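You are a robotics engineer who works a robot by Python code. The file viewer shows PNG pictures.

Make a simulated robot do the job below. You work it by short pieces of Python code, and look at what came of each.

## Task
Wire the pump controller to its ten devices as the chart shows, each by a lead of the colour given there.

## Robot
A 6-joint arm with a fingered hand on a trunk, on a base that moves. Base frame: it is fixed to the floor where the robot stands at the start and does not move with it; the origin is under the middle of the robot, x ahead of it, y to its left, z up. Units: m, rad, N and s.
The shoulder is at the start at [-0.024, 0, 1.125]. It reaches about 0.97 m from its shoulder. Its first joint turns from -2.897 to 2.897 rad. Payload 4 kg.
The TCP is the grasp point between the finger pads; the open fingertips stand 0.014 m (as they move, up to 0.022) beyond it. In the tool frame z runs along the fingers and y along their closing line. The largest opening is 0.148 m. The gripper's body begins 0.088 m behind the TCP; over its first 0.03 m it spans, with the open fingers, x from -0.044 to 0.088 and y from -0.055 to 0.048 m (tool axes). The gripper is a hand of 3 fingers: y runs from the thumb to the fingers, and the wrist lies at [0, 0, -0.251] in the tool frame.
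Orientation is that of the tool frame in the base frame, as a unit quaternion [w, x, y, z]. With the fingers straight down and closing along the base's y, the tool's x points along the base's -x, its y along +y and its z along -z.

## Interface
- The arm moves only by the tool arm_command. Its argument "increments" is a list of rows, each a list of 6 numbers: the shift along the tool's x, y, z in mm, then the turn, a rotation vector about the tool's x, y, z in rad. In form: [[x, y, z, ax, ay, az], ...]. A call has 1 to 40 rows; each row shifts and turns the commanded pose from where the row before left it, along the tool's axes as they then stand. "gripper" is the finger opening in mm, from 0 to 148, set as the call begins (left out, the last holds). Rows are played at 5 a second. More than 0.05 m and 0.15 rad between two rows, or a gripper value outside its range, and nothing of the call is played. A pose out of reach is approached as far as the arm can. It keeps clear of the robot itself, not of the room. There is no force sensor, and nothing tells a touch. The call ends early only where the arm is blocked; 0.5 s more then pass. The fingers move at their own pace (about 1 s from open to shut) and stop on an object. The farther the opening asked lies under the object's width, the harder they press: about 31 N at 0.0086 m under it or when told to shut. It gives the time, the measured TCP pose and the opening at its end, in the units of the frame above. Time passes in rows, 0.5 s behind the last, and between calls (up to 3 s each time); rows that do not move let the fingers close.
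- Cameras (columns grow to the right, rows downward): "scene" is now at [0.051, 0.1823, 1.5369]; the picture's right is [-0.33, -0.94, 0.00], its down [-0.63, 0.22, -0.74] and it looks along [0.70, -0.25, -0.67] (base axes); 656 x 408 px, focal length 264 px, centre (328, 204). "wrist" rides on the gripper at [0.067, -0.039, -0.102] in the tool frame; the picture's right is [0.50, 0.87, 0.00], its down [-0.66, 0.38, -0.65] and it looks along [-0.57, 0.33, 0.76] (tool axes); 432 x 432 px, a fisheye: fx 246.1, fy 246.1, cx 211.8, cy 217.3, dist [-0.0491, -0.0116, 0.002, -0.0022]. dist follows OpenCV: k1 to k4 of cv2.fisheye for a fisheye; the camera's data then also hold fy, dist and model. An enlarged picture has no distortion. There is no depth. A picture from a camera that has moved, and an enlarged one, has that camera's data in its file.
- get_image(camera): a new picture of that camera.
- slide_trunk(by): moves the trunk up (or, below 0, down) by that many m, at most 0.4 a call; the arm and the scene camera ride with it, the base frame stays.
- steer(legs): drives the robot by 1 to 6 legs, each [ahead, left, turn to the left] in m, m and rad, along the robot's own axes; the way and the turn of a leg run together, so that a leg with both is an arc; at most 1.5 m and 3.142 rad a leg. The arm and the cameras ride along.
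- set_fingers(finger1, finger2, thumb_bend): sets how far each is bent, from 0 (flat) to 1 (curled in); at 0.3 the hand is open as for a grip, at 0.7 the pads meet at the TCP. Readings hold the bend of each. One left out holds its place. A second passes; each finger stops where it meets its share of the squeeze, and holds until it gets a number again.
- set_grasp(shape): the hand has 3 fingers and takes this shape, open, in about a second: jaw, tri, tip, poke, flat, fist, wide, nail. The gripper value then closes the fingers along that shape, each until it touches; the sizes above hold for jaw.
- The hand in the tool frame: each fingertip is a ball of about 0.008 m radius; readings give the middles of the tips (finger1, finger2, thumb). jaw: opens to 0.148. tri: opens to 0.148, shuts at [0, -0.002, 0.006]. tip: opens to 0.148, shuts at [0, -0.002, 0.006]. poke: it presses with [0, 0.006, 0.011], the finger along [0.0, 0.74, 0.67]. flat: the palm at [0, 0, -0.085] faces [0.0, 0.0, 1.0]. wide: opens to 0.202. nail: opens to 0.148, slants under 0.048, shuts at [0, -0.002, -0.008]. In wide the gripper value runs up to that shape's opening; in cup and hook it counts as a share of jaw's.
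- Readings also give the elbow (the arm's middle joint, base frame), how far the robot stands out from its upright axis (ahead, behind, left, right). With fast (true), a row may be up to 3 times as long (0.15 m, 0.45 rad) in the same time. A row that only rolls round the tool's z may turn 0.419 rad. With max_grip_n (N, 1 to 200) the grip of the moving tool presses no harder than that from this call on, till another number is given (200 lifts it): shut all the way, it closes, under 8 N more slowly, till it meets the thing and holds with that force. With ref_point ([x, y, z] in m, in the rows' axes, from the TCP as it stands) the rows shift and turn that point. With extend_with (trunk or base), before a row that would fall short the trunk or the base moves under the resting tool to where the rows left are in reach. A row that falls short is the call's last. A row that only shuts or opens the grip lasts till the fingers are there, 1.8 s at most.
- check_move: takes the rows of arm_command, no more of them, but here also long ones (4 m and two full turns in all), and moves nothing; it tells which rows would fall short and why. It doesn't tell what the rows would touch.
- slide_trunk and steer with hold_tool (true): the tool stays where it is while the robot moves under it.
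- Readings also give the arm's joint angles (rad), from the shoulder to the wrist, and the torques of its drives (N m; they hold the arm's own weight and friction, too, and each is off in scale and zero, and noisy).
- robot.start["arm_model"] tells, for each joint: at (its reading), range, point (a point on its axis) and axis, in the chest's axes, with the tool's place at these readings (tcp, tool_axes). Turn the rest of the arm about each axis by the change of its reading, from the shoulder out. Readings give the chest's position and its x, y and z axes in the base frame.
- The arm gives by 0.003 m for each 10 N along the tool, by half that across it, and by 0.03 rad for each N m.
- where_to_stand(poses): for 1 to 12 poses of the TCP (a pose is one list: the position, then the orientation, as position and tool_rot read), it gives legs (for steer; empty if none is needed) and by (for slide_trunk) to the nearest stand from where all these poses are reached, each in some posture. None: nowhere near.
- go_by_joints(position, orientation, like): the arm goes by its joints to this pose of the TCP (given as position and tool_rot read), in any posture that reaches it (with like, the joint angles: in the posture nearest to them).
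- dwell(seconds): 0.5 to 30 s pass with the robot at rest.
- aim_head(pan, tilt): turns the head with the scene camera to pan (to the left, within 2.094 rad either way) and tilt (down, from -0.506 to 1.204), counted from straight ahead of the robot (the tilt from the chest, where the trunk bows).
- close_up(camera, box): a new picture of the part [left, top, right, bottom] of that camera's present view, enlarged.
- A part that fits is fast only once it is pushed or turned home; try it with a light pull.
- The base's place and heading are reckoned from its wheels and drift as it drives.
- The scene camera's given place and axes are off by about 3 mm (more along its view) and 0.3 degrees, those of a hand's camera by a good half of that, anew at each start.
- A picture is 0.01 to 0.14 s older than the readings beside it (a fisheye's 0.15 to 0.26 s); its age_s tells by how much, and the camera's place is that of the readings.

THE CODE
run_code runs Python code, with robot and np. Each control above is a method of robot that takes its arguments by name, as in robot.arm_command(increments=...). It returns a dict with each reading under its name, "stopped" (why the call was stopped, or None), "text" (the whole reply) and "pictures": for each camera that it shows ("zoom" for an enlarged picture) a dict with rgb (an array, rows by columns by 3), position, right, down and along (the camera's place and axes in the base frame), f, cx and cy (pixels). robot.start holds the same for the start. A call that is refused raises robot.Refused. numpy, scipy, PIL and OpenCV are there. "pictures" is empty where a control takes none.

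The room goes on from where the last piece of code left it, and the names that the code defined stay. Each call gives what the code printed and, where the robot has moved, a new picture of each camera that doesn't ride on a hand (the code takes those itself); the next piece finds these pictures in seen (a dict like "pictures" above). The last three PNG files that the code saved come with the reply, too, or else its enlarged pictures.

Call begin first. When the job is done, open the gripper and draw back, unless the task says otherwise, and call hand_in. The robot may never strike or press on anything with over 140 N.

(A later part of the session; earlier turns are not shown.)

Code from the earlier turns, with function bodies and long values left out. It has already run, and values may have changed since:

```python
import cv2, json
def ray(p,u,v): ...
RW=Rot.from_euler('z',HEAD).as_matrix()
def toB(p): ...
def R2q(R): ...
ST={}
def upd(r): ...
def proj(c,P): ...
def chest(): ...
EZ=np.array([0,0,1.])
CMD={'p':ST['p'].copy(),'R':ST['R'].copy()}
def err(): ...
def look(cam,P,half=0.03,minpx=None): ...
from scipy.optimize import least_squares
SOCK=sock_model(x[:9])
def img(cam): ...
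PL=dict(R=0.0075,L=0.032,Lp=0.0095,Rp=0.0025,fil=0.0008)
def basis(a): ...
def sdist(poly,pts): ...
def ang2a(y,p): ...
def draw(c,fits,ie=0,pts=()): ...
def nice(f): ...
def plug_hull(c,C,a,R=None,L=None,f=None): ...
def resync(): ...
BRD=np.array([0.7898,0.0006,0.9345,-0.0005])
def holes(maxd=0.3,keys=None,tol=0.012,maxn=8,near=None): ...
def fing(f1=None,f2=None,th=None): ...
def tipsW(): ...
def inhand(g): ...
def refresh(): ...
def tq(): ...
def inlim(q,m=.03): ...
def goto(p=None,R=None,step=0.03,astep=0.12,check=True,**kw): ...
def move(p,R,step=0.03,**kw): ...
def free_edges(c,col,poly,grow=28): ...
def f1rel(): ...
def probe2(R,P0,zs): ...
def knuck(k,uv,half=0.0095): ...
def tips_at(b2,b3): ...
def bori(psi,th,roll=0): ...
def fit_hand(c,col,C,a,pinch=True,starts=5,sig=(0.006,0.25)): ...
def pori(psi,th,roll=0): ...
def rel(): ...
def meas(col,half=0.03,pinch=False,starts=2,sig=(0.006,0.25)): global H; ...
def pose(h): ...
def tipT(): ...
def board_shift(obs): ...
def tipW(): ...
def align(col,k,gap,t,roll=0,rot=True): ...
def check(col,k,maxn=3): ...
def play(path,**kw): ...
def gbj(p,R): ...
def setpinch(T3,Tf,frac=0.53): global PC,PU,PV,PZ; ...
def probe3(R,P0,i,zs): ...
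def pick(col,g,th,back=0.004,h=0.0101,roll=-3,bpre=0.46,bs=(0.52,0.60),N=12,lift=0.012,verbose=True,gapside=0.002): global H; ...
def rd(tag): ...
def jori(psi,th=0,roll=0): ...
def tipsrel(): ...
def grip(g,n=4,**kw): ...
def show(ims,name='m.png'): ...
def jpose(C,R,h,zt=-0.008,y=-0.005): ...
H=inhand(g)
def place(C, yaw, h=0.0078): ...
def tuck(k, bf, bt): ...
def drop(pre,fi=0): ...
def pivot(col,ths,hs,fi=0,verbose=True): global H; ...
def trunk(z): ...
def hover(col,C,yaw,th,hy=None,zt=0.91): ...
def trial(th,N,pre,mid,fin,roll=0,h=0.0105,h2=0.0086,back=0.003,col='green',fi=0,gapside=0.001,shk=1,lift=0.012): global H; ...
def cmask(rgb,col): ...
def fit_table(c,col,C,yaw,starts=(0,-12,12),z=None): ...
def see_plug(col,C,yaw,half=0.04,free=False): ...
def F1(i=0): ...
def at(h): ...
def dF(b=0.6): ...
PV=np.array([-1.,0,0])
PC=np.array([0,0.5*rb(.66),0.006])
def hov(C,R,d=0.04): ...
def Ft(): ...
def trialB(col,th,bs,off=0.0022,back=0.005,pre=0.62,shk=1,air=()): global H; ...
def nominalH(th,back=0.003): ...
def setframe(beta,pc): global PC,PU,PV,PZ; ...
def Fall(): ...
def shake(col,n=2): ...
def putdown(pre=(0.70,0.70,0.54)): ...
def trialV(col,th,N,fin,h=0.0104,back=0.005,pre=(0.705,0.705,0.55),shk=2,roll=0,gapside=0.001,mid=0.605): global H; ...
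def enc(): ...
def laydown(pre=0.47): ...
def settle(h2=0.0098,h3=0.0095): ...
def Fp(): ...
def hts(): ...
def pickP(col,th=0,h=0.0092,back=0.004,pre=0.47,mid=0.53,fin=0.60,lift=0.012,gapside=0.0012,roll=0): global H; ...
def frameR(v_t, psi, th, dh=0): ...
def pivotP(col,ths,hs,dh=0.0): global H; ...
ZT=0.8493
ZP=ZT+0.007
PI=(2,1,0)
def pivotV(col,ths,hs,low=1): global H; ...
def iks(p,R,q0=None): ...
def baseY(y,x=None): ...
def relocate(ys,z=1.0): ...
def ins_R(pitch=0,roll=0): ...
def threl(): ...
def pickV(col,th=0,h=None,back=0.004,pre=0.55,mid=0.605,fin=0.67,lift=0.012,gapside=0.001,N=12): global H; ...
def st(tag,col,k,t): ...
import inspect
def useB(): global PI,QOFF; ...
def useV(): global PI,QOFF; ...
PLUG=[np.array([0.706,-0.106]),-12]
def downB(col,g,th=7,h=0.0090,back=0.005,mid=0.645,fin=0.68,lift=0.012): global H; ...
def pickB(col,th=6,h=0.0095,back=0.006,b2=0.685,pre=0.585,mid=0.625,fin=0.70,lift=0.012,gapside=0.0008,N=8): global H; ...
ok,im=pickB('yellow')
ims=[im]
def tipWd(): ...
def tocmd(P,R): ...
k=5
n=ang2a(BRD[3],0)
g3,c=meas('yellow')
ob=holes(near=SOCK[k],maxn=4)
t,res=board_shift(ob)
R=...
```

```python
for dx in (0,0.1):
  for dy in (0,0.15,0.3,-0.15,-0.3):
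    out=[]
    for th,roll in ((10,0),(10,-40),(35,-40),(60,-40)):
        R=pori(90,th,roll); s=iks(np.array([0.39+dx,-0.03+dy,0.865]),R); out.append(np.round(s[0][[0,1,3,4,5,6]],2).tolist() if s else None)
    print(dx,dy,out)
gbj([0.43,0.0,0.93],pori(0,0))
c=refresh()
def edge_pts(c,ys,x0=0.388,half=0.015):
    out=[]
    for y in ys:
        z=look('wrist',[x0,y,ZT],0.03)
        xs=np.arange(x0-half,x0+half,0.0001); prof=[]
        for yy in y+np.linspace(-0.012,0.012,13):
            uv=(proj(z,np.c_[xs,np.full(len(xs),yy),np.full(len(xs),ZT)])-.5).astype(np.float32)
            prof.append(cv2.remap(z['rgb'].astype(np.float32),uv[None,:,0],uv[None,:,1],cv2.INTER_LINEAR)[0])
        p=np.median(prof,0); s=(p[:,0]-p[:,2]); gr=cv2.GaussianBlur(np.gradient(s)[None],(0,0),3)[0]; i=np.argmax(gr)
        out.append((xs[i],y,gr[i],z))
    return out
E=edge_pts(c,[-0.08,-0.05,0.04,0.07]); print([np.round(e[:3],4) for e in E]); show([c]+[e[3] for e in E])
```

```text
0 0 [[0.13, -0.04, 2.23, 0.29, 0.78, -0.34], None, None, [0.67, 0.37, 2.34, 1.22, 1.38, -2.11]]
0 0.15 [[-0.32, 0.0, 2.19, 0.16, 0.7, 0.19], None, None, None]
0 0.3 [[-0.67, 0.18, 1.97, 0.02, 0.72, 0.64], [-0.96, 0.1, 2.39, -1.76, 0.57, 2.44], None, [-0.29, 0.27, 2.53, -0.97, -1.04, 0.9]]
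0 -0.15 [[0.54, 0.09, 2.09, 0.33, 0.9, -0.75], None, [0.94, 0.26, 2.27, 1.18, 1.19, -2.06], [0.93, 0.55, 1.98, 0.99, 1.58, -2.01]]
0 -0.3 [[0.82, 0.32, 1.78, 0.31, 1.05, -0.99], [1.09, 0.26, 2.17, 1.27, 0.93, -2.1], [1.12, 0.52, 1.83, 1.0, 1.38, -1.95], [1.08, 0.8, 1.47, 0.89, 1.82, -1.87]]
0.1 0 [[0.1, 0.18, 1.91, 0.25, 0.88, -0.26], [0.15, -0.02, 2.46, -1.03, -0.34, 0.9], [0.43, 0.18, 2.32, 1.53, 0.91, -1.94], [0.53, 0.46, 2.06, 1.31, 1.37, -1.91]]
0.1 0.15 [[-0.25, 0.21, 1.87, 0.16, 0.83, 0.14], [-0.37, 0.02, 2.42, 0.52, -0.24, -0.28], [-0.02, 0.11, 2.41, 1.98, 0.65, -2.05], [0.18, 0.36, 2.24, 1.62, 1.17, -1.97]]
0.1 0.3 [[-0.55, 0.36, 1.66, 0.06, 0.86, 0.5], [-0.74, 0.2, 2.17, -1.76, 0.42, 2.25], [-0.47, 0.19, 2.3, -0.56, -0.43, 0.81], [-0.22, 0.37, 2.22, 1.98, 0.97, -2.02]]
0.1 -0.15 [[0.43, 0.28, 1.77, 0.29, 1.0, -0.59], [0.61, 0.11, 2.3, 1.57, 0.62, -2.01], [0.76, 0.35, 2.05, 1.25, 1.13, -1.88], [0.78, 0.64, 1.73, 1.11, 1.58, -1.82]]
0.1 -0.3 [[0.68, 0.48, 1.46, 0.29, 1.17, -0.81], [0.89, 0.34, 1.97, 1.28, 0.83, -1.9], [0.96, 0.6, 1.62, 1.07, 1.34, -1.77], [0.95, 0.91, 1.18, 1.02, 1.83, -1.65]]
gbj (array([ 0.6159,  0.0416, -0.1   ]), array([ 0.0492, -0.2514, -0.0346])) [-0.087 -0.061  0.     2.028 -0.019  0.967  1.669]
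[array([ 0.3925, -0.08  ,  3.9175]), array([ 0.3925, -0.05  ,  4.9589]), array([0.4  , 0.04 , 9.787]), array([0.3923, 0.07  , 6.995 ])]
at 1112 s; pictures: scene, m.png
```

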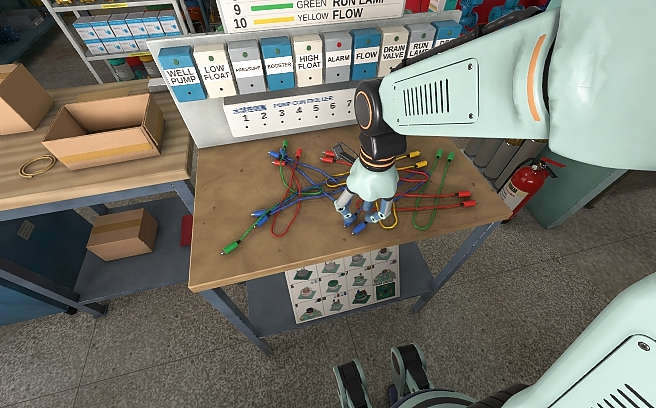

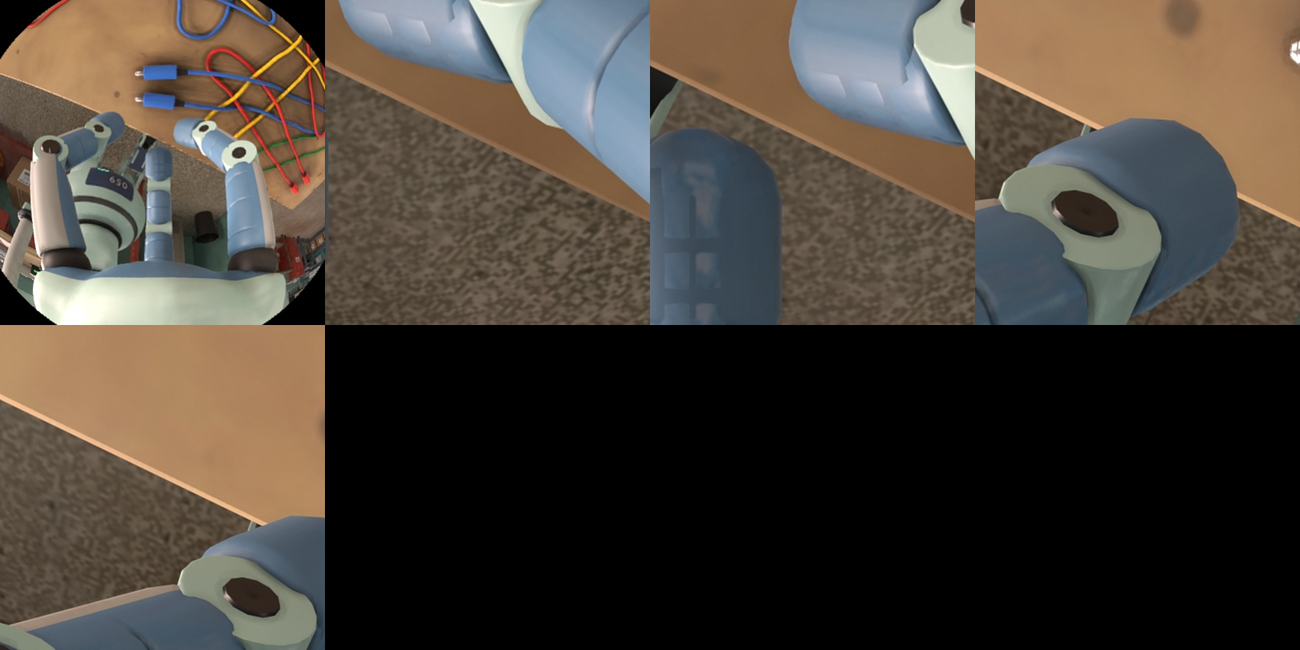

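```python
print(Fall(),ST['r']['bend']); XE=0.3918
for psi,roll in ((-90,15),(90,-35)):
  print('psi',psi)
  for dx,dz in ((0,0),(0,0.1),(0.1,0.1)):
    for dy in (0.2,0,-0.1,-0.2,-0.3):
        out=[]
        for th,rl in ((10,0),(10,roll),(35,roll),(55,roll)):
            R=pori(psi,th,rl); s=iks(np.array([0.39+dx,-0.03+dy,0.865+dz]),R); out.append(np.round(s[0][[3,4,5,6]],2).tolist() if s else None)
        print(dx,dz,dy,out)
```

```text
[ 15.8   9.7   8.   -7.4   4.    5.9   0.7 -36.7   5.4] [0.63, 0.7, 0.55]
psi -90
0 0 0.2 [[2.0, -0.32, 0.95, -2.29], [2.17, -0.66, 0.77, -1.9], [1.95, -0.75, 1.25, -1.71], [1.75, -0.78, 1.59, -1.66]]
0 0 0 [[2.23, -0.29, 0.78, -2.8], [2.43, -0.54, 0.5, -2.5], [2.35, -0.99, 0.95, -1.83], [2.24, -1.03, 1.29, -1.64]]
0 0 -0.1 [None, None, [2.44, -1.14, 0.76, -1.96], [2.38, -1.24, 1.14, -1.66]]
0 0 -0.2 [[2.14, -0.11, 0.7, 2.79], [2.33, 0.2, 0.39, 2.48], [2.43, -1.29, 0.54, -2.09], [2.43, -1.49, 0.97, -1.68]]
0 0 -0.3 [[1.98, -0.02, 0.72, 2.5], [2.15, 0.42, 0.47, 2.07], [2.34, -1.39, 0.34, -2.24], [2.39, -1.76, 0.81, -1.68]]
0 0.1 0.2 [[1.86, -0.28, 1.22, -2.35], [2.03, -0.53, 1.04, -2.07], [1.84, -0.7, 1.46, -1.86], [1.7, -0.77, 1.76, -1.8]]
0 0.1 0 [[2.08, -0.23, 1.08, -2.89], [2.27, -0.35, 0.81, -2.73], [2.23, -0.83, 1.17, -2.1], [2.18, -0.96, 1.46, -1.87]]
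0 0.1 -0.1 [None, None, [2.31, -0.88, 0.95, -2.34], [2.31, -1.11, 1.28, -1.96]]
0 0.1 -0.2 [[2.0, -0.08, 0.98, 2.72], [2.18, 0.14, 0.71, 2.53], [2.31, -0.86, 0.7, -2.63], [2.36, -1.28, 1.04, -2.07]]
0 0.1 -0.3 [[1.84, -0.0, 0.99, 2.46], [2.01, 0.3, 0.75, 2.2], [2.22, 2.42, -0.48, 0.16], [2.32, -1.45, 0.78, -2.13]]
0.1 0.1 0.2 [[1.54, -0.27, 1.29, -2.51], [1.77, -0.48, 1.03, -2.27], [1.57, -0.74, 1.45, -2.05], [1.4, -0.87, 1.77, -2.0]]
0.1 0.1 0 [[1.77, -0.22, 1.14, -2.94], [1.99, -0.32, 0.82, -2.8], [1.95, -0.83, 1.14, -2.25], [1.88, -1.02, 1.44, -2.03]]
0.1 0.1 -0.1 [None, None, [2.02, -0.85, 0.96, -2.42], [2.0, -1.12, 1.26, -2.09]]
0.1 0.1 -0.2 [[1.68, -0.1, 1.08, 2.83], [1.9, 0.04, 0.75, 2.73], [2.02, -0.82, 0.77, -2.64], [2.05, -1.23, 1.06, -2.17]]
0.1 0.1 -0.3 [[1.52, -0.04, 1.1, 2.61], [1.75, 0.18, 0.8, 2.45], [1.93, -0.72, 0.61, -2.91], [2.01, -1.32, 0.86, -2.25]]
psi 90
0 0 0.2 [[2.14, 0.11, 0.7, 0.36], None, None, None]
0 0 0 [[2.23, 0.29, 0.78, -0.34], None, None, [2.37, 1.23, 1.3, -1.99]]
0 0 -0.1 [[2.16, 0.32, 0.86, -0.63], None, [2.36, 1.19, 1.1, -1.95], [2.15, 1.05, 1.43, -1.94]]
0 0 -0.2 [[2.0, 0.33, 0.95, -0.85], [2.39, 1.29, 0.77, -1.99], [2.11, 1.04, 1.23, -1.91], [1.87, 0.93, 1.57, -1.88]]
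0 0 -0.3 [[1.78, 0.31, 1.05, -0.99], [2.13, 1.15, 0.89, -1.96], [1.8, 0.94, 1.37, -1.84], [1.52, 0.87, 1.73, -1.79]]
0 0.1 0.2 [[1.99, 0.07, 0.98, 0.43], [2.42, -0.93, 0.46, 1.39], [2.53, 1.44, 0.41, -1.23], [2.52, 1.58, 0.97, -1.61]]
0 0.1 0 [[2.08, 0.23, 1.08, -0.25], [2.53, 0.82, 0.48, -0.93], [2.44, 1.15, 1.09, -1.54], [2.32, 1.14, 1.43, -1.71]]
0 0.1 -0.1 [[2.01, 0.27, 1.15, -0.56], [2.44, 1.01, 0.77, -1.42], [2.27, 1.04, 1.28, -1.66], [2.1, 1.0, 1.58, -1.73]]
0 0.1 -0.2 [[1.86, 0.28, 1.22, -0.79], [2.26, 1.01, 0.94, -1.62], [2.03, 0.96, 1.41, -1.7], [1.83, 0.92, 1.72, -1.72]]
0 0.1 -0.3 [[1.64, 0.28, 1.3, -0.94], [2.02, 0.97, 1.06, -1.69], [1.72, 0.9, 1.53, -1.68], [1.48, 0.88, 1.87, -1.66]]
0.1 0.1 0.2 [[1.68, 0.1, 1.08, 0.32], [2.18, -0.66, 0.35, 0.99], [2.25, 1.37, 0.48, -1.2], [2.22, 1.53, 0.97, -1.5]]
0.1 0.1 0 [[1.77, 0.22, 1.14, -0.2], [2.28, 0.78, 0.42, -0.84], [2.18, 1.19, 0.99, -1.42], [2.05, 1.21, 1.37, -1.55]]
0.1 0.1 -0.1 [[1.7, 0.25, 1.2, -0.43], [2.2, 0.96, 0.64, -1.23], [2.03, 1.1, 1.18, -1.49], [1.85, 1.1, 1.53, -1.56]]
0.1 0.1 -0.2 [[1.55, 0.27, 1.29, -0.63], [2.04, 0.98, 0.82, -1.41], [1.8, 1.02, 1.33, -1.52], [1.58, 1.03, 1.69, -1.53]]
0.1 0.1 -0.3 [[1.31, 0.27, 1.4, -0.77], [1.82, 0.95, 0.97, -1.48], [1.5, 0.96, 1.48, -1.49], [1.2, 1.0, 1.86, -1.44]]
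at 1112 s; pictures: none, as the robot has not moved
```

```python
def fset(f1,f2,th,tol=0.012,n=4):
    for i in range(n):
        fing(f1,f2,th); b=np.array(ST['r']['bend'])
        if all(v is None or abs(v-x)<=tol for v,x in zip((f1,f2,th),b)): return True
    print('fset short',b); return False
def edge(y):
    global XE
    move([0.43,y,0.93],pori(0,0)); upd(robot.dwell(seconds=0.5)); c=refresh()
    E=edge_pts(c,[y-0.08,y-0.055,y+0.07,y+0.09],x0=XE,half=0.008); xs=np.array([e[0] for e in E]); print('edge',np.round(xs,4),[round(e[2],1) for e in E]); XE=float(np.median(xs))-0.0005
goto([0.5,0.0,1.0]); fset(0.705,0.705,0.55); baseY(0.22); trunk(0.89)
relocate([0.1,-0.05]); 
move([0.5,0.05,0.98],pori(0,0)); edge(0.05)
upd(robot.aim_head(pan=-0.5,tilt=0.9)); print(chest()[0],Fall())
```

```text
fset short [0.69 0.7  0.55]
base [0.067  0.2298] 0.0040000000000000036
board [0.7917 0.0054 0.9351 0.0005] 0.53 [4, 3, 'BOOSTER', 5, 2, 7, 6, 'ALARM', 8, 5]
edge [0.399  0.3979 0.3925 0.3924] [np.float32(0.2), np.float32(4.9), np.float32(6.7), np.float32(5.4)]
[0.0226 0.2264 0.8853] [  8.1   4.3   6.3  -7.4   4.    5.9   0.7 -36.7   5.4]
at 1132 s; pictures: scene, 1851_zoom.png, 1852_zoom.png, 1853_zoom.png
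```

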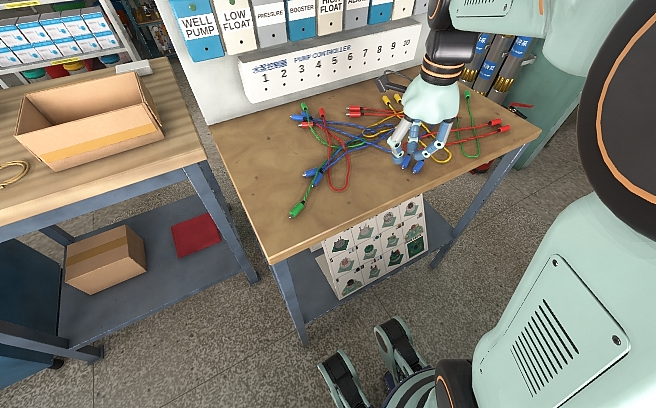

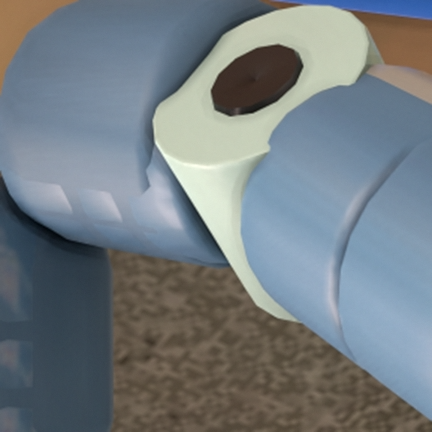

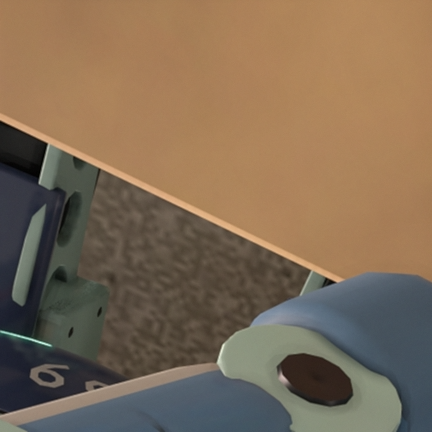

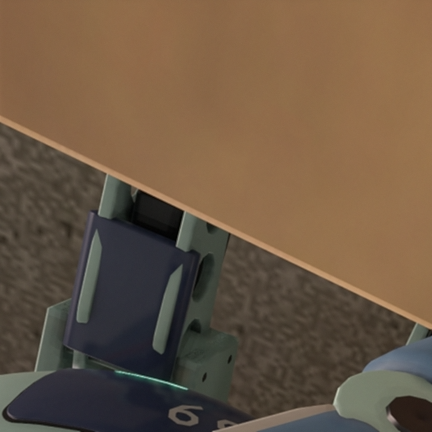

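```python
def edge(y):
    global XE
    move([0.43,y,0.93],pori(0,0)); upd(robot.dwell(seconds=0.5)); c=refresh()
    E=edge_pts(c,[y+0.07,y+0.085,y+0.10],x0=XE,half=0.008); xs=np.array([e[0] for e in E]); print('edge',np.round(xs,4),[round(e[2],1) for e in E]); XE=float(np.median(xs))-0.0005
XE=0.392
PLUG=[np.array([0.463,0.302]),118]
ok,im=pickV('green',10,back=0.002); print(ok,Fall()); show([im])
```

```text
hover C [0.4627 0.3033 0.8548] yaw 118.7 pitch 0.1 n 142 med 0.12
  down C [0.4626 0.3029 0.8539] yaw 118.7 pitch 0.1 n 215 med 0.07 [-13.9   -6.89]
  mid [11.2 10.8 13.1] [-12.69  -6.61]
  fin [ -0.5 -16.7   8.5  -7.3   7.6   7.5   8.    7.8   7.4] [-12.01  -6.24]
  lift True z 0.8659 th_rel 12.0 beta 1.6 th(-0.7 -13.1 3.8) f2(-6.8 12.1 4.0) f1(6.0 11.0 6.8)
True [  6.7   6.7   6.   -6.4   7.5   6.    0.2 -17.6   7.7]
at 1144 s; pictures: scene, m.png
```

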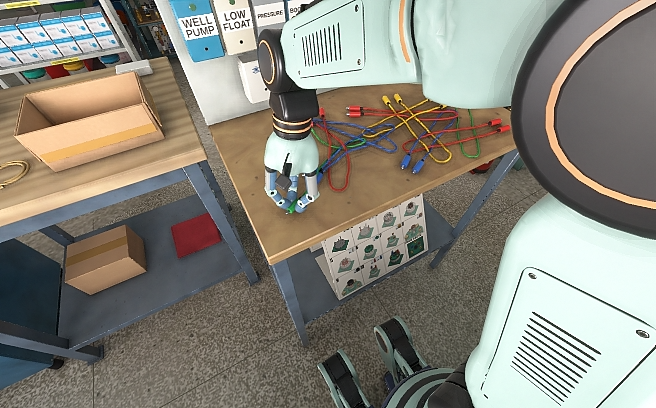

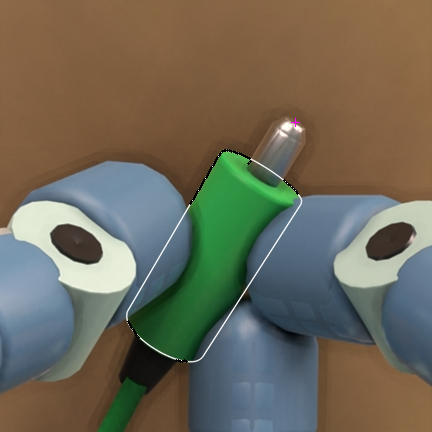

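```python
def Rplug(aw,upw,Hh=None):
    # hand orientation that puts the held plug along aw with its palm-side normal along upw
    a=(Hh or H)[1]; up=np.cross(PV,a); up/=np.linalg.norm(up); up*=np.sign(up@np.array([0.3,0,-1]))
    return np.c_[aw,upw,np.cross(aw,upw)]@np.c_[a,up,np.cross(a,up)].T
RHO=48; YE=0.06
aw=np.array([0,1.,0]); upw=np.array([-np.sin(np.radians(RHO)),0,np.cos(np.radians(RHO))])
Pe=np.array([XE-0.004,YE,ZT+0.0057])
goto(CMD['p']+[0,0,0.02],max_grip_n=8)
R0=Rplug(aw,EZ); goto(np.array([0.42,YE+0.03,0.885])-R0@H[0],R0)
R=Rplug(aw,upw); goto(Pe+upw*0.015-R@H[0],R)
g3,c=meas('green'); print(g3['ok'],enc(),Fall(),ST['q'],g3['C'])
show([draw(c,[g3]),img('wrist'),look('scene',Pe,0.05)])
```

```text
time_s: 1148.0
position: [0.5197, 0.1394, 0.8873]
tool_rot: [0.007, 0.451, 0.865, 0.217]
finger_gap: 0.0095
shape: fingers
bend: [0.69, 0.69, 0.66]
fingertips: [[0.007, 0.0058, 0.0073], [-0.0064, 0.0075, 0.006], [0.0002, -0.0176, 0.0077]]
joint angles: [0.81, -0.257, 0.0, 2.173, 0.703, 1.049, -1.211]
joint torques: [0.3, -7.06, 0.12, -7.22, 0.35, -0.02, 0.1]
elbow: [0.1619, 0.1513, 1.2495]
out of reach, approached as far as the arm can: row 5 (row 5: the arm would meet the robot's body; short by [29.0263 17.9685 11.3917] [ 0.0525 25.5235  0.033 ]
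Traceback (most recent call last):
  File "code106", line 10, in <module>
    R=Rplug(aw,upw); goto(Pe+upw*0.015-R@H[0],R)
                     ~~~~^^^^^^^^^^^^^^^^^^^^^^^
  File "code37", line 34, in goto
    return play(interp(CMD['p'],CMD['R'],p,R,step,astep),**kw)
  File "code59", line 11, in play
    print(r['text'][:500],e,ea); resync(); raise RuntimeError('fell short')
                                           ^^^^^^^^^^^^^^^^^^^^^^^^^^^^^^^^
RuntimeError: fell short
at 1148 s; pictures: scene
```

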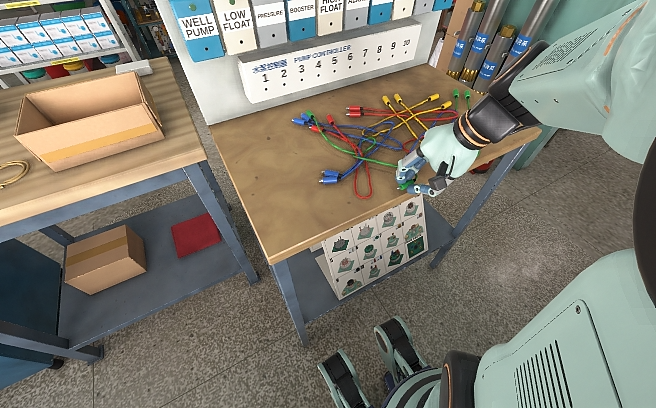

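```python
upd(robot.steer(legs=[[-0.14,0,0]],hold_tool=True)); resync(); print(chest()[0],ST['q'])
g3,c=meas('green'); print(g3['ok'],enc(),Fall())
R=Rplug(aw,upw); goto(Pe+upw*0.015-R@H[0],R)
g3,c=meas('green'); print(g3['ok'],enc(),Fall(),ST['q'],g3['C'])
show([draw(c,[g3]),img('wrist'),look('scene',Pe,0.05),look('wrist',[XE,YE+0.04,ZT],0.03)])
```

```text
[-0.12    0.2256  0.8845] [ 0.553  0.012  0.     1.812  0.618  0.972 -0.911]
True th_rel 9.4 beta -1.1 th(-0.0 -13.1 4.9) f2(-7.3 11.9 5.5) f1(6.2 10.4 6.4) [  7.    5.8   7.3  -6.4   7.5   6.    0.2 -17.6   7.7]
False th_rel 9.4 beta -1.1 th(-0.4 -8.6 6.3) f2(-7.8 7.1 6.3) f1(6.1 5.4 8.9) [  7.2   0.8   4.8  -6.9   2.7   5.1   0.1 -13.1   6.3] [ 0.737 -0.106  0.     2.236  1.414  0.792 -1.794] [0.3768 0.0582 0.8641]
at 1154 s; pictures: scene, m.png
```

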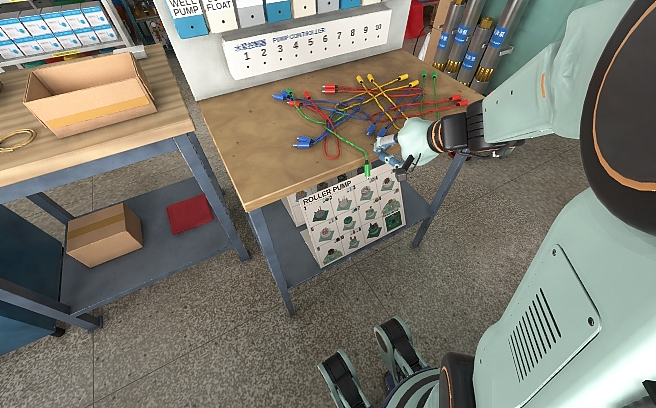

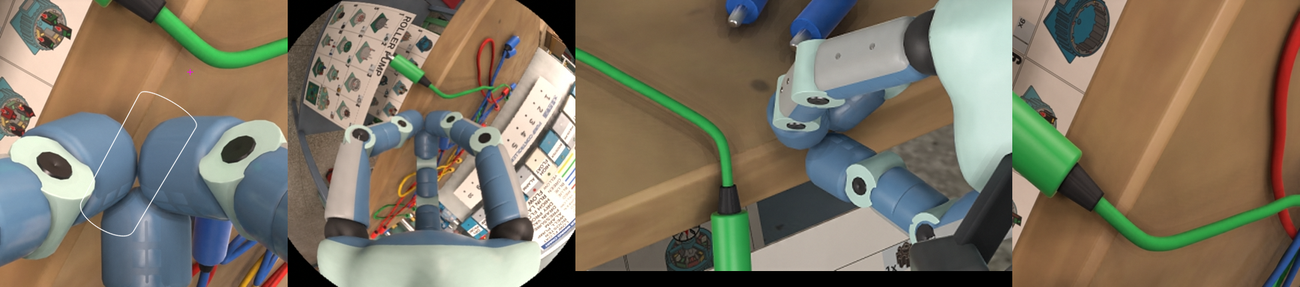

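```python
cw=refresh(); 
def centroid(c,col,open_px):
    m=cv2.morphologyEx(cmask(c['rgb'],col),cv2.MORPH_OPEN,cv2.getStructuringElement(cv2.MORPH_ELLIPSE,(open_px,open_px)))
    n,lab,stt,ce=cv2.connectedComponentsWithStats(m); i=1+np.argmax(stt[1:,4]); return ce[i]+0.5
P0=np.array([0.375,0.11,0.82])
z1=look('wrist',P0,0.06); z2=look('scene',P0,0.06)
r1=ray(z1,*centroid(z1,'green',25)); r2=ray(z2,*centroid(z2,'green',25))
def tri(rs):
    A=sum(np.eye(3)-np.outer(d,d) for o,d in rs); b=sum((np.eye(3)-np.outer(d,d))@o for o,d in rs); P=np.linalg.solve(A,b); return P,[np.linalg.norm(np.cross(P-o,d)) for o,d in rs]
print(tri([r1,r2])); show([z1,z2])
```

```text
(array([0.3757, 0.0909, 0.8194]), [np.float64(9.458474402032499e-05), np.float64(9.458474402032453e-05)])
at 1154 s; pictures: m.png
```

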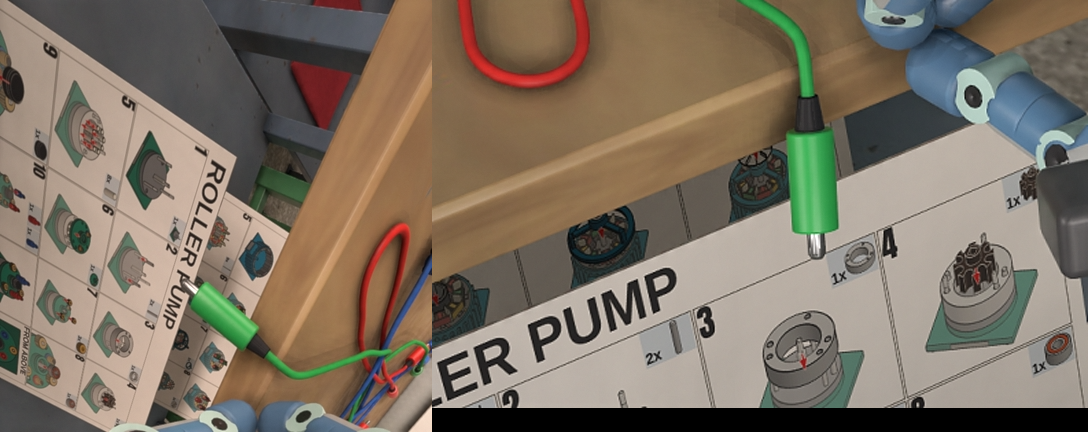

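```python
def fit_multi(cs,col,C,a,starts=3):
    e1,e2=basis(a); Es=[free_edges(c,col,plug_hull(c,C,a),40) for c in cs]
    def un(x): v=a+x[3]*e1+x[4]*e2; return x[:3],v/np.linalg.norm(v)
    def res(x):
        CC,aa=un(x); return np.concatenate([sdist(plug_hull(c,CC,aa),E) for c,E in zip(cs,Es) if len(E)]+[(CC-C)/0.008,x[3:]/0.4])
    best=None; rs=np.random.RandomState(0)
    for i in range(starts):
        x=np.r_[C,0,0]+(i>0)*rs.randn(5)*[.002,.002,.002,.15,.15]
        for fs in (6,2,0.7):
            s=least_squares(res,x,loss='cauchy',f_scale=fs,x_scale=[1e-3]*3+[.05]*2,max_nfev=25); x=s.x
        if best is None or s.cost<best.cost: best=s
    CC,aa=un(best.x); m=sum(len(E) for E in Es); rr=np.abs(best.fun[:m]); n=int((rr<1.2).sum())
    cov=np.linalg.inv(best.jac.T@best.jac+1e-6*np.eye(5))*0.5**2
    return dict(C=CC.copy(),a=aa,yaw=np.degrees(np.arctan2(aa[1],aa[0])),pitch=np.degrees(np.arcsin(aa[2])),R=PL['R'],L=PL['L'],n=n,med=float(np.median(rr)) if m else 9,E=Es,sd=np.sqrt(np.diag(cov))*[1e3,1e3,1e3,57.3,57.3],ok=n>40 and n>0.55*m)
def dr(cs,g): return [draw(c,[dict(g,E=[E])]) for c,E in zip(cs,g['E'])]
P0=np.array([0.3757,0.0909,0.8194]); cs=[look('wrist',P0,0.035),look('scene',P0,0.035)]
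a0=np.array([-0.2,-0.1,-1]); a0/=np.linalg.norm(a0)
g=fit_multi(cs,'green',P0,a0); print(g['C'],g['a'],g['n'],g['med'],g['sd']); show(dr(cs,g))
g1=fit_multi(cs[:1],'green',g['C'],g['a']); print(g1['C'],g1['a'],g1['n'],g1['med'],g1['sd'])
```

```text
[0.3761 0.0905 0.8198] [-0.52    0.167  -0.8377] 204 0.5877631399725374 [0.0388 0.0251 0.0502 0.1819 0.3608]
[0.3735 0.0907 0.8232] [-0.4947  0.1641 -0.8535] 120 0.19308068543431256 [0.1518 0.0258 0.1508 0.1252 0.7948]
at 1154 s; pictures: m.png
```

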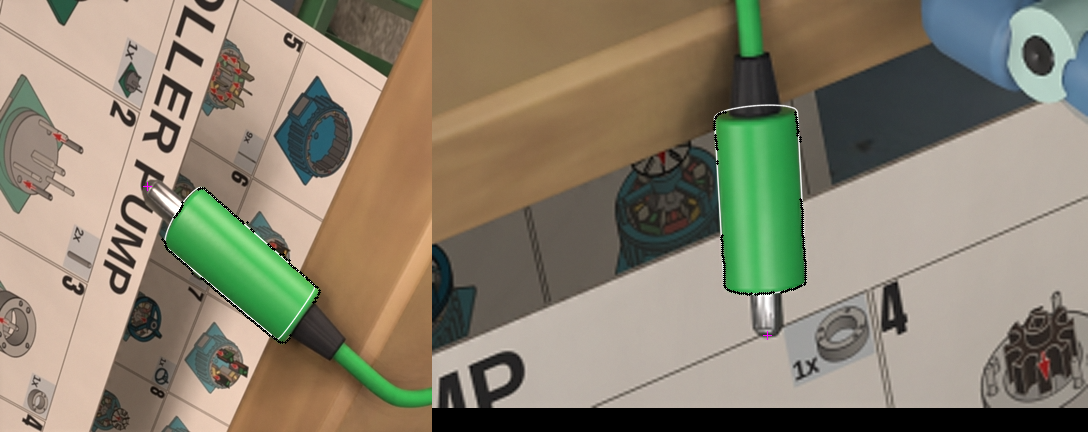

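```python
gD=g; c_old=cs[0]
def Rfor(a,th,zref):
    # compact V: plug axis a at angle th above tool x; tool z as near zref as possible
    t=np.radians(th); n=zref-a*(a@zref); n/=np.linalg.norm(n)
    z=np.sin(t)*a+np.cos(t)*n; x=np.cos(t)*a-np.sin(t)*n
    return np.c_[x,np.cross(z,x),z]
R=Rfor(gD['a'],15,np.array([1.,0,0])); print(R[:,2]); p=gD['C']-R@PC
for d in (0.06,0.03,0): print([np.round(s,2) for s in iks(p-R[:,2]*d,R)])
print(ST['q'])
goto(CMD['p']+[-0.02,0,0.04]); fset(0.705,0.705,0.53,tol=0.016)
move(p-R[:,2]*0.05+[0,0,0.03],R); print(ST['q'])
goto(p-R[:,2]*0.045,R); refresh(); c1=look('wrist',gD['C'],0.035)
g=fit_multi([c_old,c1],'green',gD['C'],gD['a']); print(g['C'],g['a'],g['n'],g['med'],g['sd']); show(dr([c_old,c1],g)+[img('wrist')])
```

```text
[ 0.6905  0.1414 -0.7094]
[array([ 0.71, -0.24,  0.  ,  2.36, -1.8 , -0.73, -0.02])]
[array([ 0.64, -0.17,  0.  ,  2.35, -1.71, -0.67, -0.1 ])]
[array([ 0.57, -0.09,  0.  ,  2.33,  1.54,  0.61,  2.96]), array([ 0.57, -0.09,  0.  ,  2.33, -1.6 , -0.61, -0.18])]
[ 0.737 -0.106  0.     2.236  1.414  0.792 -1.794]
time_s: 1157.9
position: [0.4868, 0.1006, 0.9138]
tool_rot: [0.164, 0.387, 0.856, 0.301]
finger_gap: 0.0292
shape: fingers
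bend: [0.7, 0.7, 0.53]
fingertips: [[0.0084, 0.0042, 0.0057], [-0.0077, 0.0044, 0.0058], [0.0002, -0.0398, 0.0058]]
joint angles: [0.7, -0.243, 0.0, 2.169, 1.018, 0.735, -1.511]
joint torques: [0.76, -7.41, 0.32, -7.39, 0.5, -0.02, 0.12]
elbow: [0.0486, 0.0721, 1.25]
out of reach, approached as far as the arm can: row 4 (row 4: the arm would meet the robot's body; short by 0 [ 14.8711 -32.2238  22.3761] [ 46.1808  11.3867 -56.5563]
Traceback (most recent call last):
  File "code110", line 11, in <module>
    move(p-R[:,2]*0.05+[0,0,0.03],R); print(ST['q'])
    ~~~~^^^^^^^^^^^^^^^^^^^^^^^^^^^^
  File "code37", line 61, in move
    r=play(path,**kw)
  File "code59", line 11, in play
    print(r['text'][:500],e,ea); resync(); raise RuntimeError('fell short')
                                           ^^^^^^^^^^^^^^^^^^^^^^^^^^^^^^^^
RuntimeError: fell short
at 1158 s; pictures: scene
```

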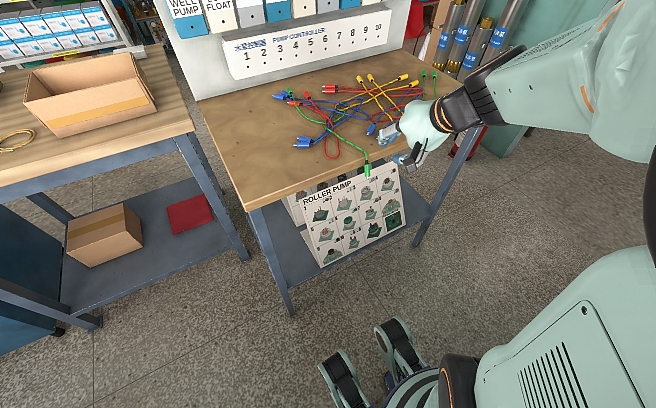

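```python
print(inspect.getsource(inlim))
_inlim0=inlim
def inlim(q,m=0.02): return _inlim0(q,m) and q[1]>-0.2
cB0=toB(gD['C'])
goto([0.40,0.06,0.96],check=False); upd(robot.steer(legs=[[-0.10,0,0]],hold_tool=True)); resync(); print(chest()[0],ST['q'])
for d in (0.06,0.03,0): print([np.round(s,2) for s in iks(p-R[:,2]*d,R)])
gbj(p-R[:,2]*0.07+[0,0,0.05],R); print(ST['q'])
goto(p-R[:,2]*0.06+[0,0.03,0.02],R); refresh(); c0=look('wrist',gD['C'],0.035)
goto(p-R[:,2]*0.045,R); refresh(); c1=look('wrist',gD['C'],0.035)
g=fit_multi([c0,c1],'green',gD['C'],gD['a']); print(g['C'],g['a'],g['n'],g['med'],g['sd']); show(dr([c0,c1],g)+[img('wrist')])
```

```text
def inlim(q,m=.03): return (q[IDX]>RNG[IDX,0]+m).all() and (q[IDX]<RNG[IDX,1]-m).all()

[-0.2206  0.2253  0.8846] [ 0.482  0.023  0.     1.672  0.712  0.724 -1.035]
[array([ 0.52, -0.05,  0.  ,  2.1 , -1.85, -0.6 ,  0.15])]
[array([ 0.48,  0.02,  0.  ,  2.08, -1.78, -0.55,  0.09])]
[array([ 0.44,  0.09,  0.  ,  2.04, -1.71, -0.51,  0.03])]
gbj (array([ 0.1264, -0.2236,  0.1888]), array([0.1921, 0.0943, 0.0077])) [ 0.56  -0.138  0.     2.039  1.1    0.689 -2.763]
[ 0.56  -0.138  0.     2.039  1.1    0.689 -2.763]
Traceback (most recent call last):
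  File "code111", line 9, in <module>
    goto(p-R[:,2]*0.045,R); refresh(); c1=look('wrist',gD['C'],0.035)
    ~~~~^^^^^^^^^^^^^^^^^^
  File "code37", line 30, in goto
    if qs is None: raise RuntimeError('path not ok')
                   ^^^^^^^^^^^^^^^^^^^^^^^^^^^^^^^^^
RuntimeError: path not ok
at 1164 s; pictures: scene, 1905_zoom.png
```

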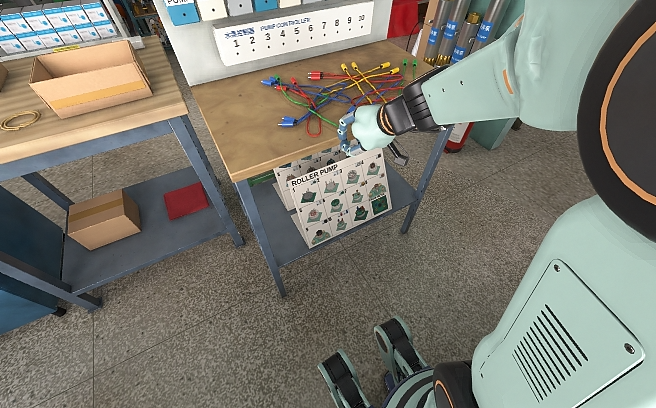

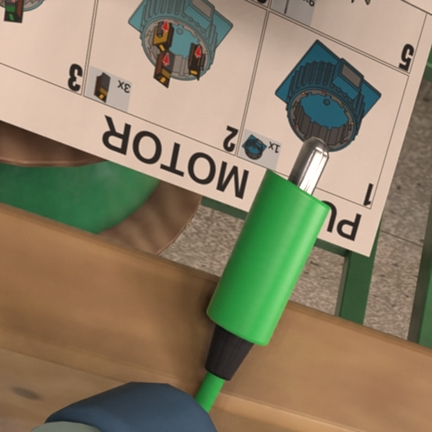

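```python
def gbj(p,R,like=None,i=0):
    if like is None: like=iks(np.array(p,float),R)[i]
    r=upd(robot.go_by_joints(position=[float(v) for v in toB(p)],orientation=R2q(RW@R),like=[float(v) for v in like]))
    CMD['p'],CMD['R']=np.array(p,float),R.copy(); print('gbj',np.round(err()[0],1),np.round(ST['q'],2)); return r
pu=p-R[:,2]*0.06+[0.03,0.03,0.12]; goto(pu,R); S=iks(pu,R); print(S)
gbj(pu,R,like=[s for s in S if s[5]<0][0])
goto(p-R[:,2]*0.06+[0,0.03,0.02],R); refresh(); c0=look('wrist',gD['C'],0.035)
goto(p-R[:,2]*0.045,R); refresh(); c1=look('wrist',gD['C'],0.035)
g=fit_multi([c0,c1],'green',gD['C'],gD['a']); print(g['C'],g['a'],g['n'],g['med'],g['sd']); show(dr([c0,c1],g)+[img('wrist')])
```

```text
[array([ 0.4453, -0.1548,  0.    ,  1.8467,  0.8442,  0.7117, -2.4008]), array([ 0.445 , -0.1547,  0.    ,  1.8462, -2.2978, -0.7118,  0.7415])]
gbj [ 0.8 -0.5  0.5] [ 0.44 -0.15  0.    1.85 -2.3  -0.71  0.74]
[0.3695 0.0923 0.8246] [-0.4944  0.1799 -0.8504] 200 0.7593351231259895 [0.0647 0.021  0.0463 0.1959 0.3527]
at 1172 s; pictures: scene, m.png
```

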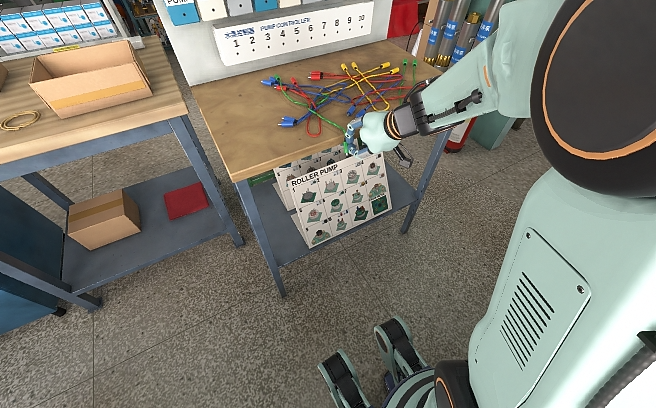

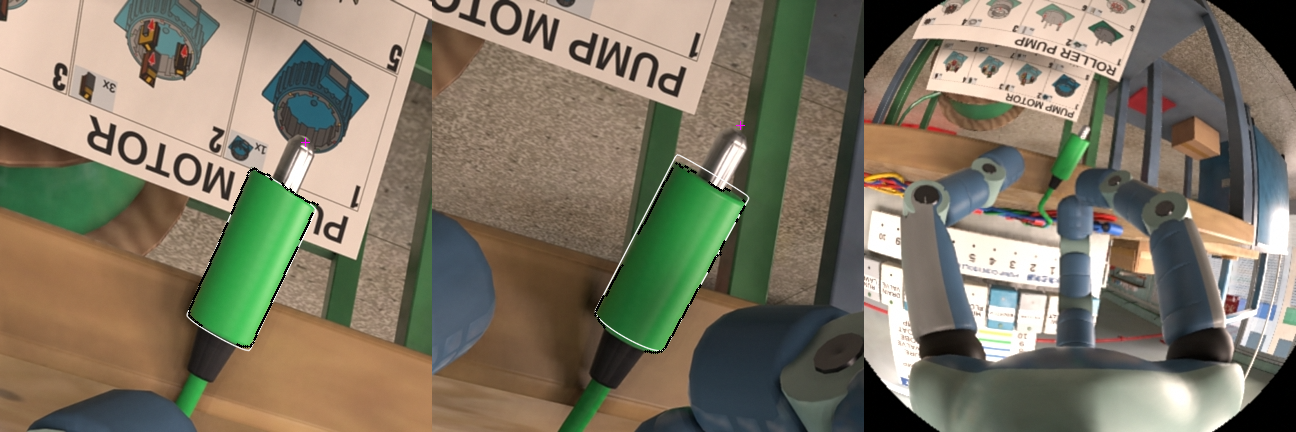

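```python
def rest(t=0.5): upd(robot.dwell(seconds=t)); return refresh()
rest(); c1=look('wrist',g['C'],0.035); g=fit_multi([c1],'green',g['C'],g['a']); print(g['C'],g['a'],g['n'],g['med'])
R=Rfor(g['a'],15,np.array([1.,0,0])); lat=R[:,1]; base=CMD['p']-ST['p']
goto(g['C']+lat*0.003-R@PC-R[:,2]*0.015+base,R,step=0.01); rest(); c2=look('wrist',g['C'],0.03); g2=fit_multi([c2],'green',g['C'],g['a']); print(g2['C'],g2['a'],g2['n'],g2['med'])
g3=fit_multi([c1,c2],'green',g['C'],g['a']); print(g3['C'],g3['a'],g3['n'],g3['med'])
show(dr([c2],g2)+[look('scene',g['C'],0.05)])
```

```text
[0.3736 0.0946 0.824 ] [-0.5197  0.1767 -0.8359] 133 0.18897228354370554
[0.3715 0.0933 0.8244] [-0.5226  0.1805 -0.8332] 131 0.3011777310044721
[0.3723 0.0938 0.8243] [-0.4771  0.2264 -0.8492] 122 1.6337900526071962
at 1174 s; pictures: scene, m.png
```

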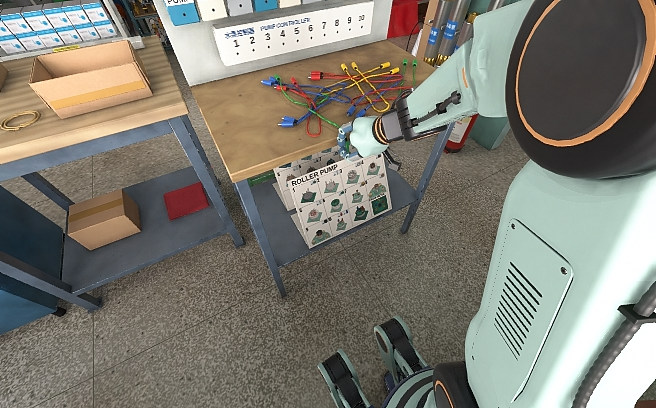

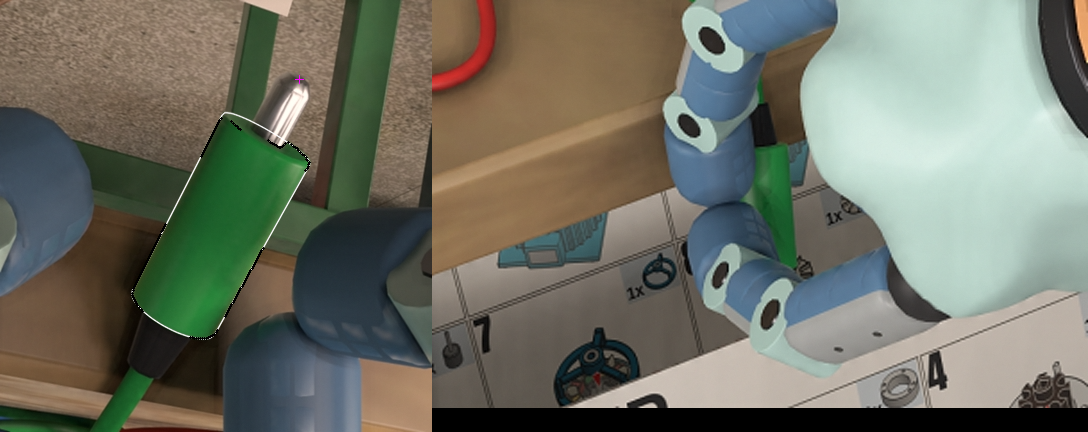

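```python
TH=31
R=Rfor(g2['a'],TH,np.array([1.,0,0])); lat=R[:,1]; base=CMD['p']-ST['p']
n_=np.cross(lat,g2['a']); n_*=np.sign(n_@R[:,2])
goto(g2['C']+lat*0.003-R@PC-n_*0.008+base,R,step=0.01); rest(); c2=look('wrist',g2['C'],0.03); g3=fit_multi([c2],'green',g2['C'],g2['a']); print(g3['C'],g3['a'],g3['n'],g3['med'])
base=CMD['p']-ST['p']
goto(g3['C']+lat*0.0007-R@PC+base,R,step=0.005,max_grip_n=12); fing(None,None,0.6); refresh(); H=inhand(g3); g4,c=meas('green'); print(g4['ok'],enc(),Fall()); ims=[draw(c,[g4])]
fing(None,None,0.70); g4,c=meas('green'); print(g4['ok'],enc(),Fall()); ims.append(draw(c,[g4]))
for i in range(2):
    upd(robot.dwell(seconds=2)); g4,c=meas('green'); print(g4['ok'],enc(),Fall())
ims.append(draw(c,[g4])); show(ims)
```

```text
[0.3746 0.094  0.823 ] [-0.3155  0.252  -0.9149] 173 0.3591730919969507
True th_rel 41.7 beta 4.6 th(0.2 -16.0 1.9) f2(-2.0 15.0 -2.1) f1(7.8 14.4 7.1) [  7.8   3.9   5.8  -5.6   3.9   6.1   0.1 -26.9   5.8]
False th_rel 41.7 beta 4.6 th(3.3 -7.4 -1.0) f2(-1.7 16.9 -1.2) f1(9.0 17.7 6.3) [  8.    7.3   7.   -4.9   5.9   5.5   0.1 -18.1   9.7]
False th_rel 41.7 beta 4.6 th(2.7 -5.4 0.8) f2(-1.0 20.2 -0.4) f1(9.8 18.0 6.1) [  8.5   7.6   7.7  -4.    9.2   5.3   0.7 -16.1   7.9]
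True th_rel 43.4 beta -9.6 th(2.6 -12.3 2.3) f2(-5.7 12.1 0.9) f1(5.2 11.9 7.8) [  8.5   7.6   7.7  -4.    9.2   5.3   0.7 -16.1   7.9]
at 1183 s; pictures: scene, m.png
```

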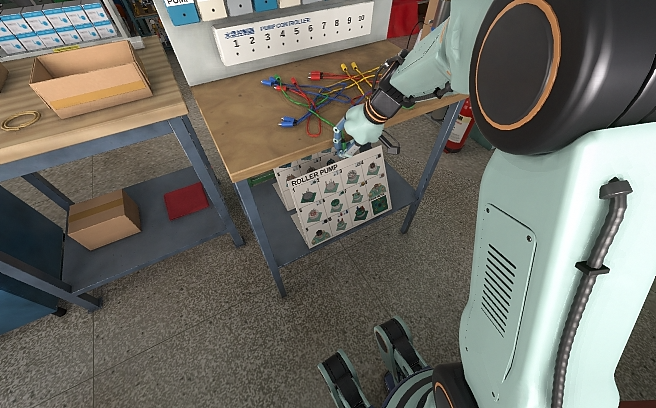

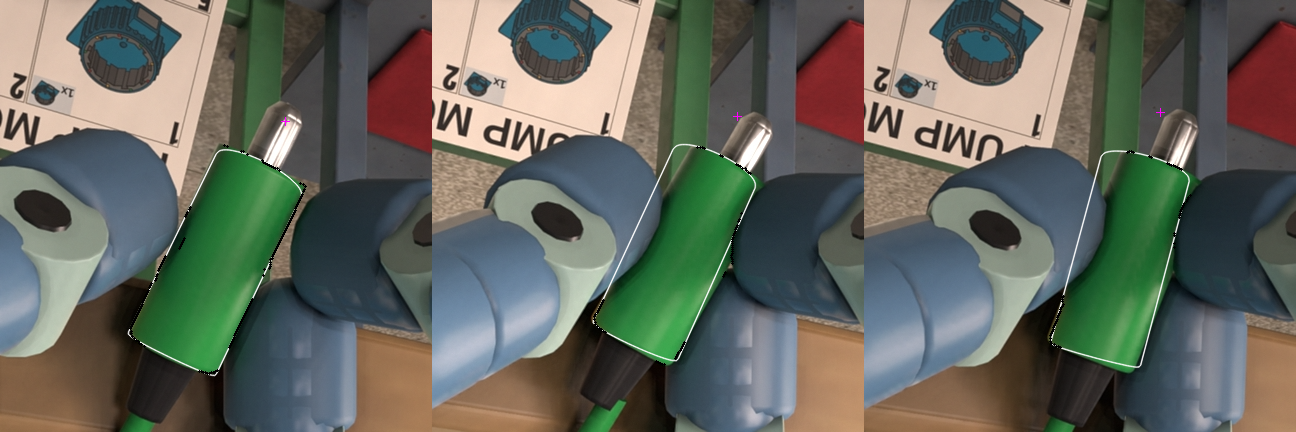

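```python
goto(CMD['p']+[-0.005,0,0.07]); goto(CMD['p']+[0.09,0.0,0.02])
rest(); g4,c=meas('green',starts=4); print(g4['ok'],g4['n'],g4['med'],enc(),Fall(),np.round(ST['q'],2)); ims=[draw(c,[g4])]
for i in range(2):
    upd(robot.dwell(seconds=3)); g4,c=meas('green'); print(g4['ok'],enc(),Fall())
ims.append(draw(c,[g4])); ims.append(look('scene',ST['p'],0.05)); show(ims)
```

```text
False 53 2.1951961322344857 th_rel 43.4 beta -9.6 th(1.6 -10.1 2.1) f2(-7.8 14.1 -1.5) f1(5.9 13.5 7.5) [  9.    9.1   8.5  -7.   11.4   5.8   0.1 -13.8   7.5] [ 0.36  0.27  0.    1.33 -2.62 -0.97  1.06]
False th_rel 43.4 beta -9.6 th(1.6 -10.1 2.1) f2(-7.8 14.1 -1.5) f1(5.9 13.5 7.5) [  9.    9.1   8.5  -7.   11.4   5.8   0.1 -13.8   7.5]
False th_rel 43.4 beta -9.6 th(1.6 -10.1 2.1) f2(-7.8 14.1 -1.5) f1(5.9 13.5 7.5) [  9.    9.1   8.5  -7.   11.4   5.8   0.1 -13.8   7.5]
at 1192 s; pictures: scene, m.png
```

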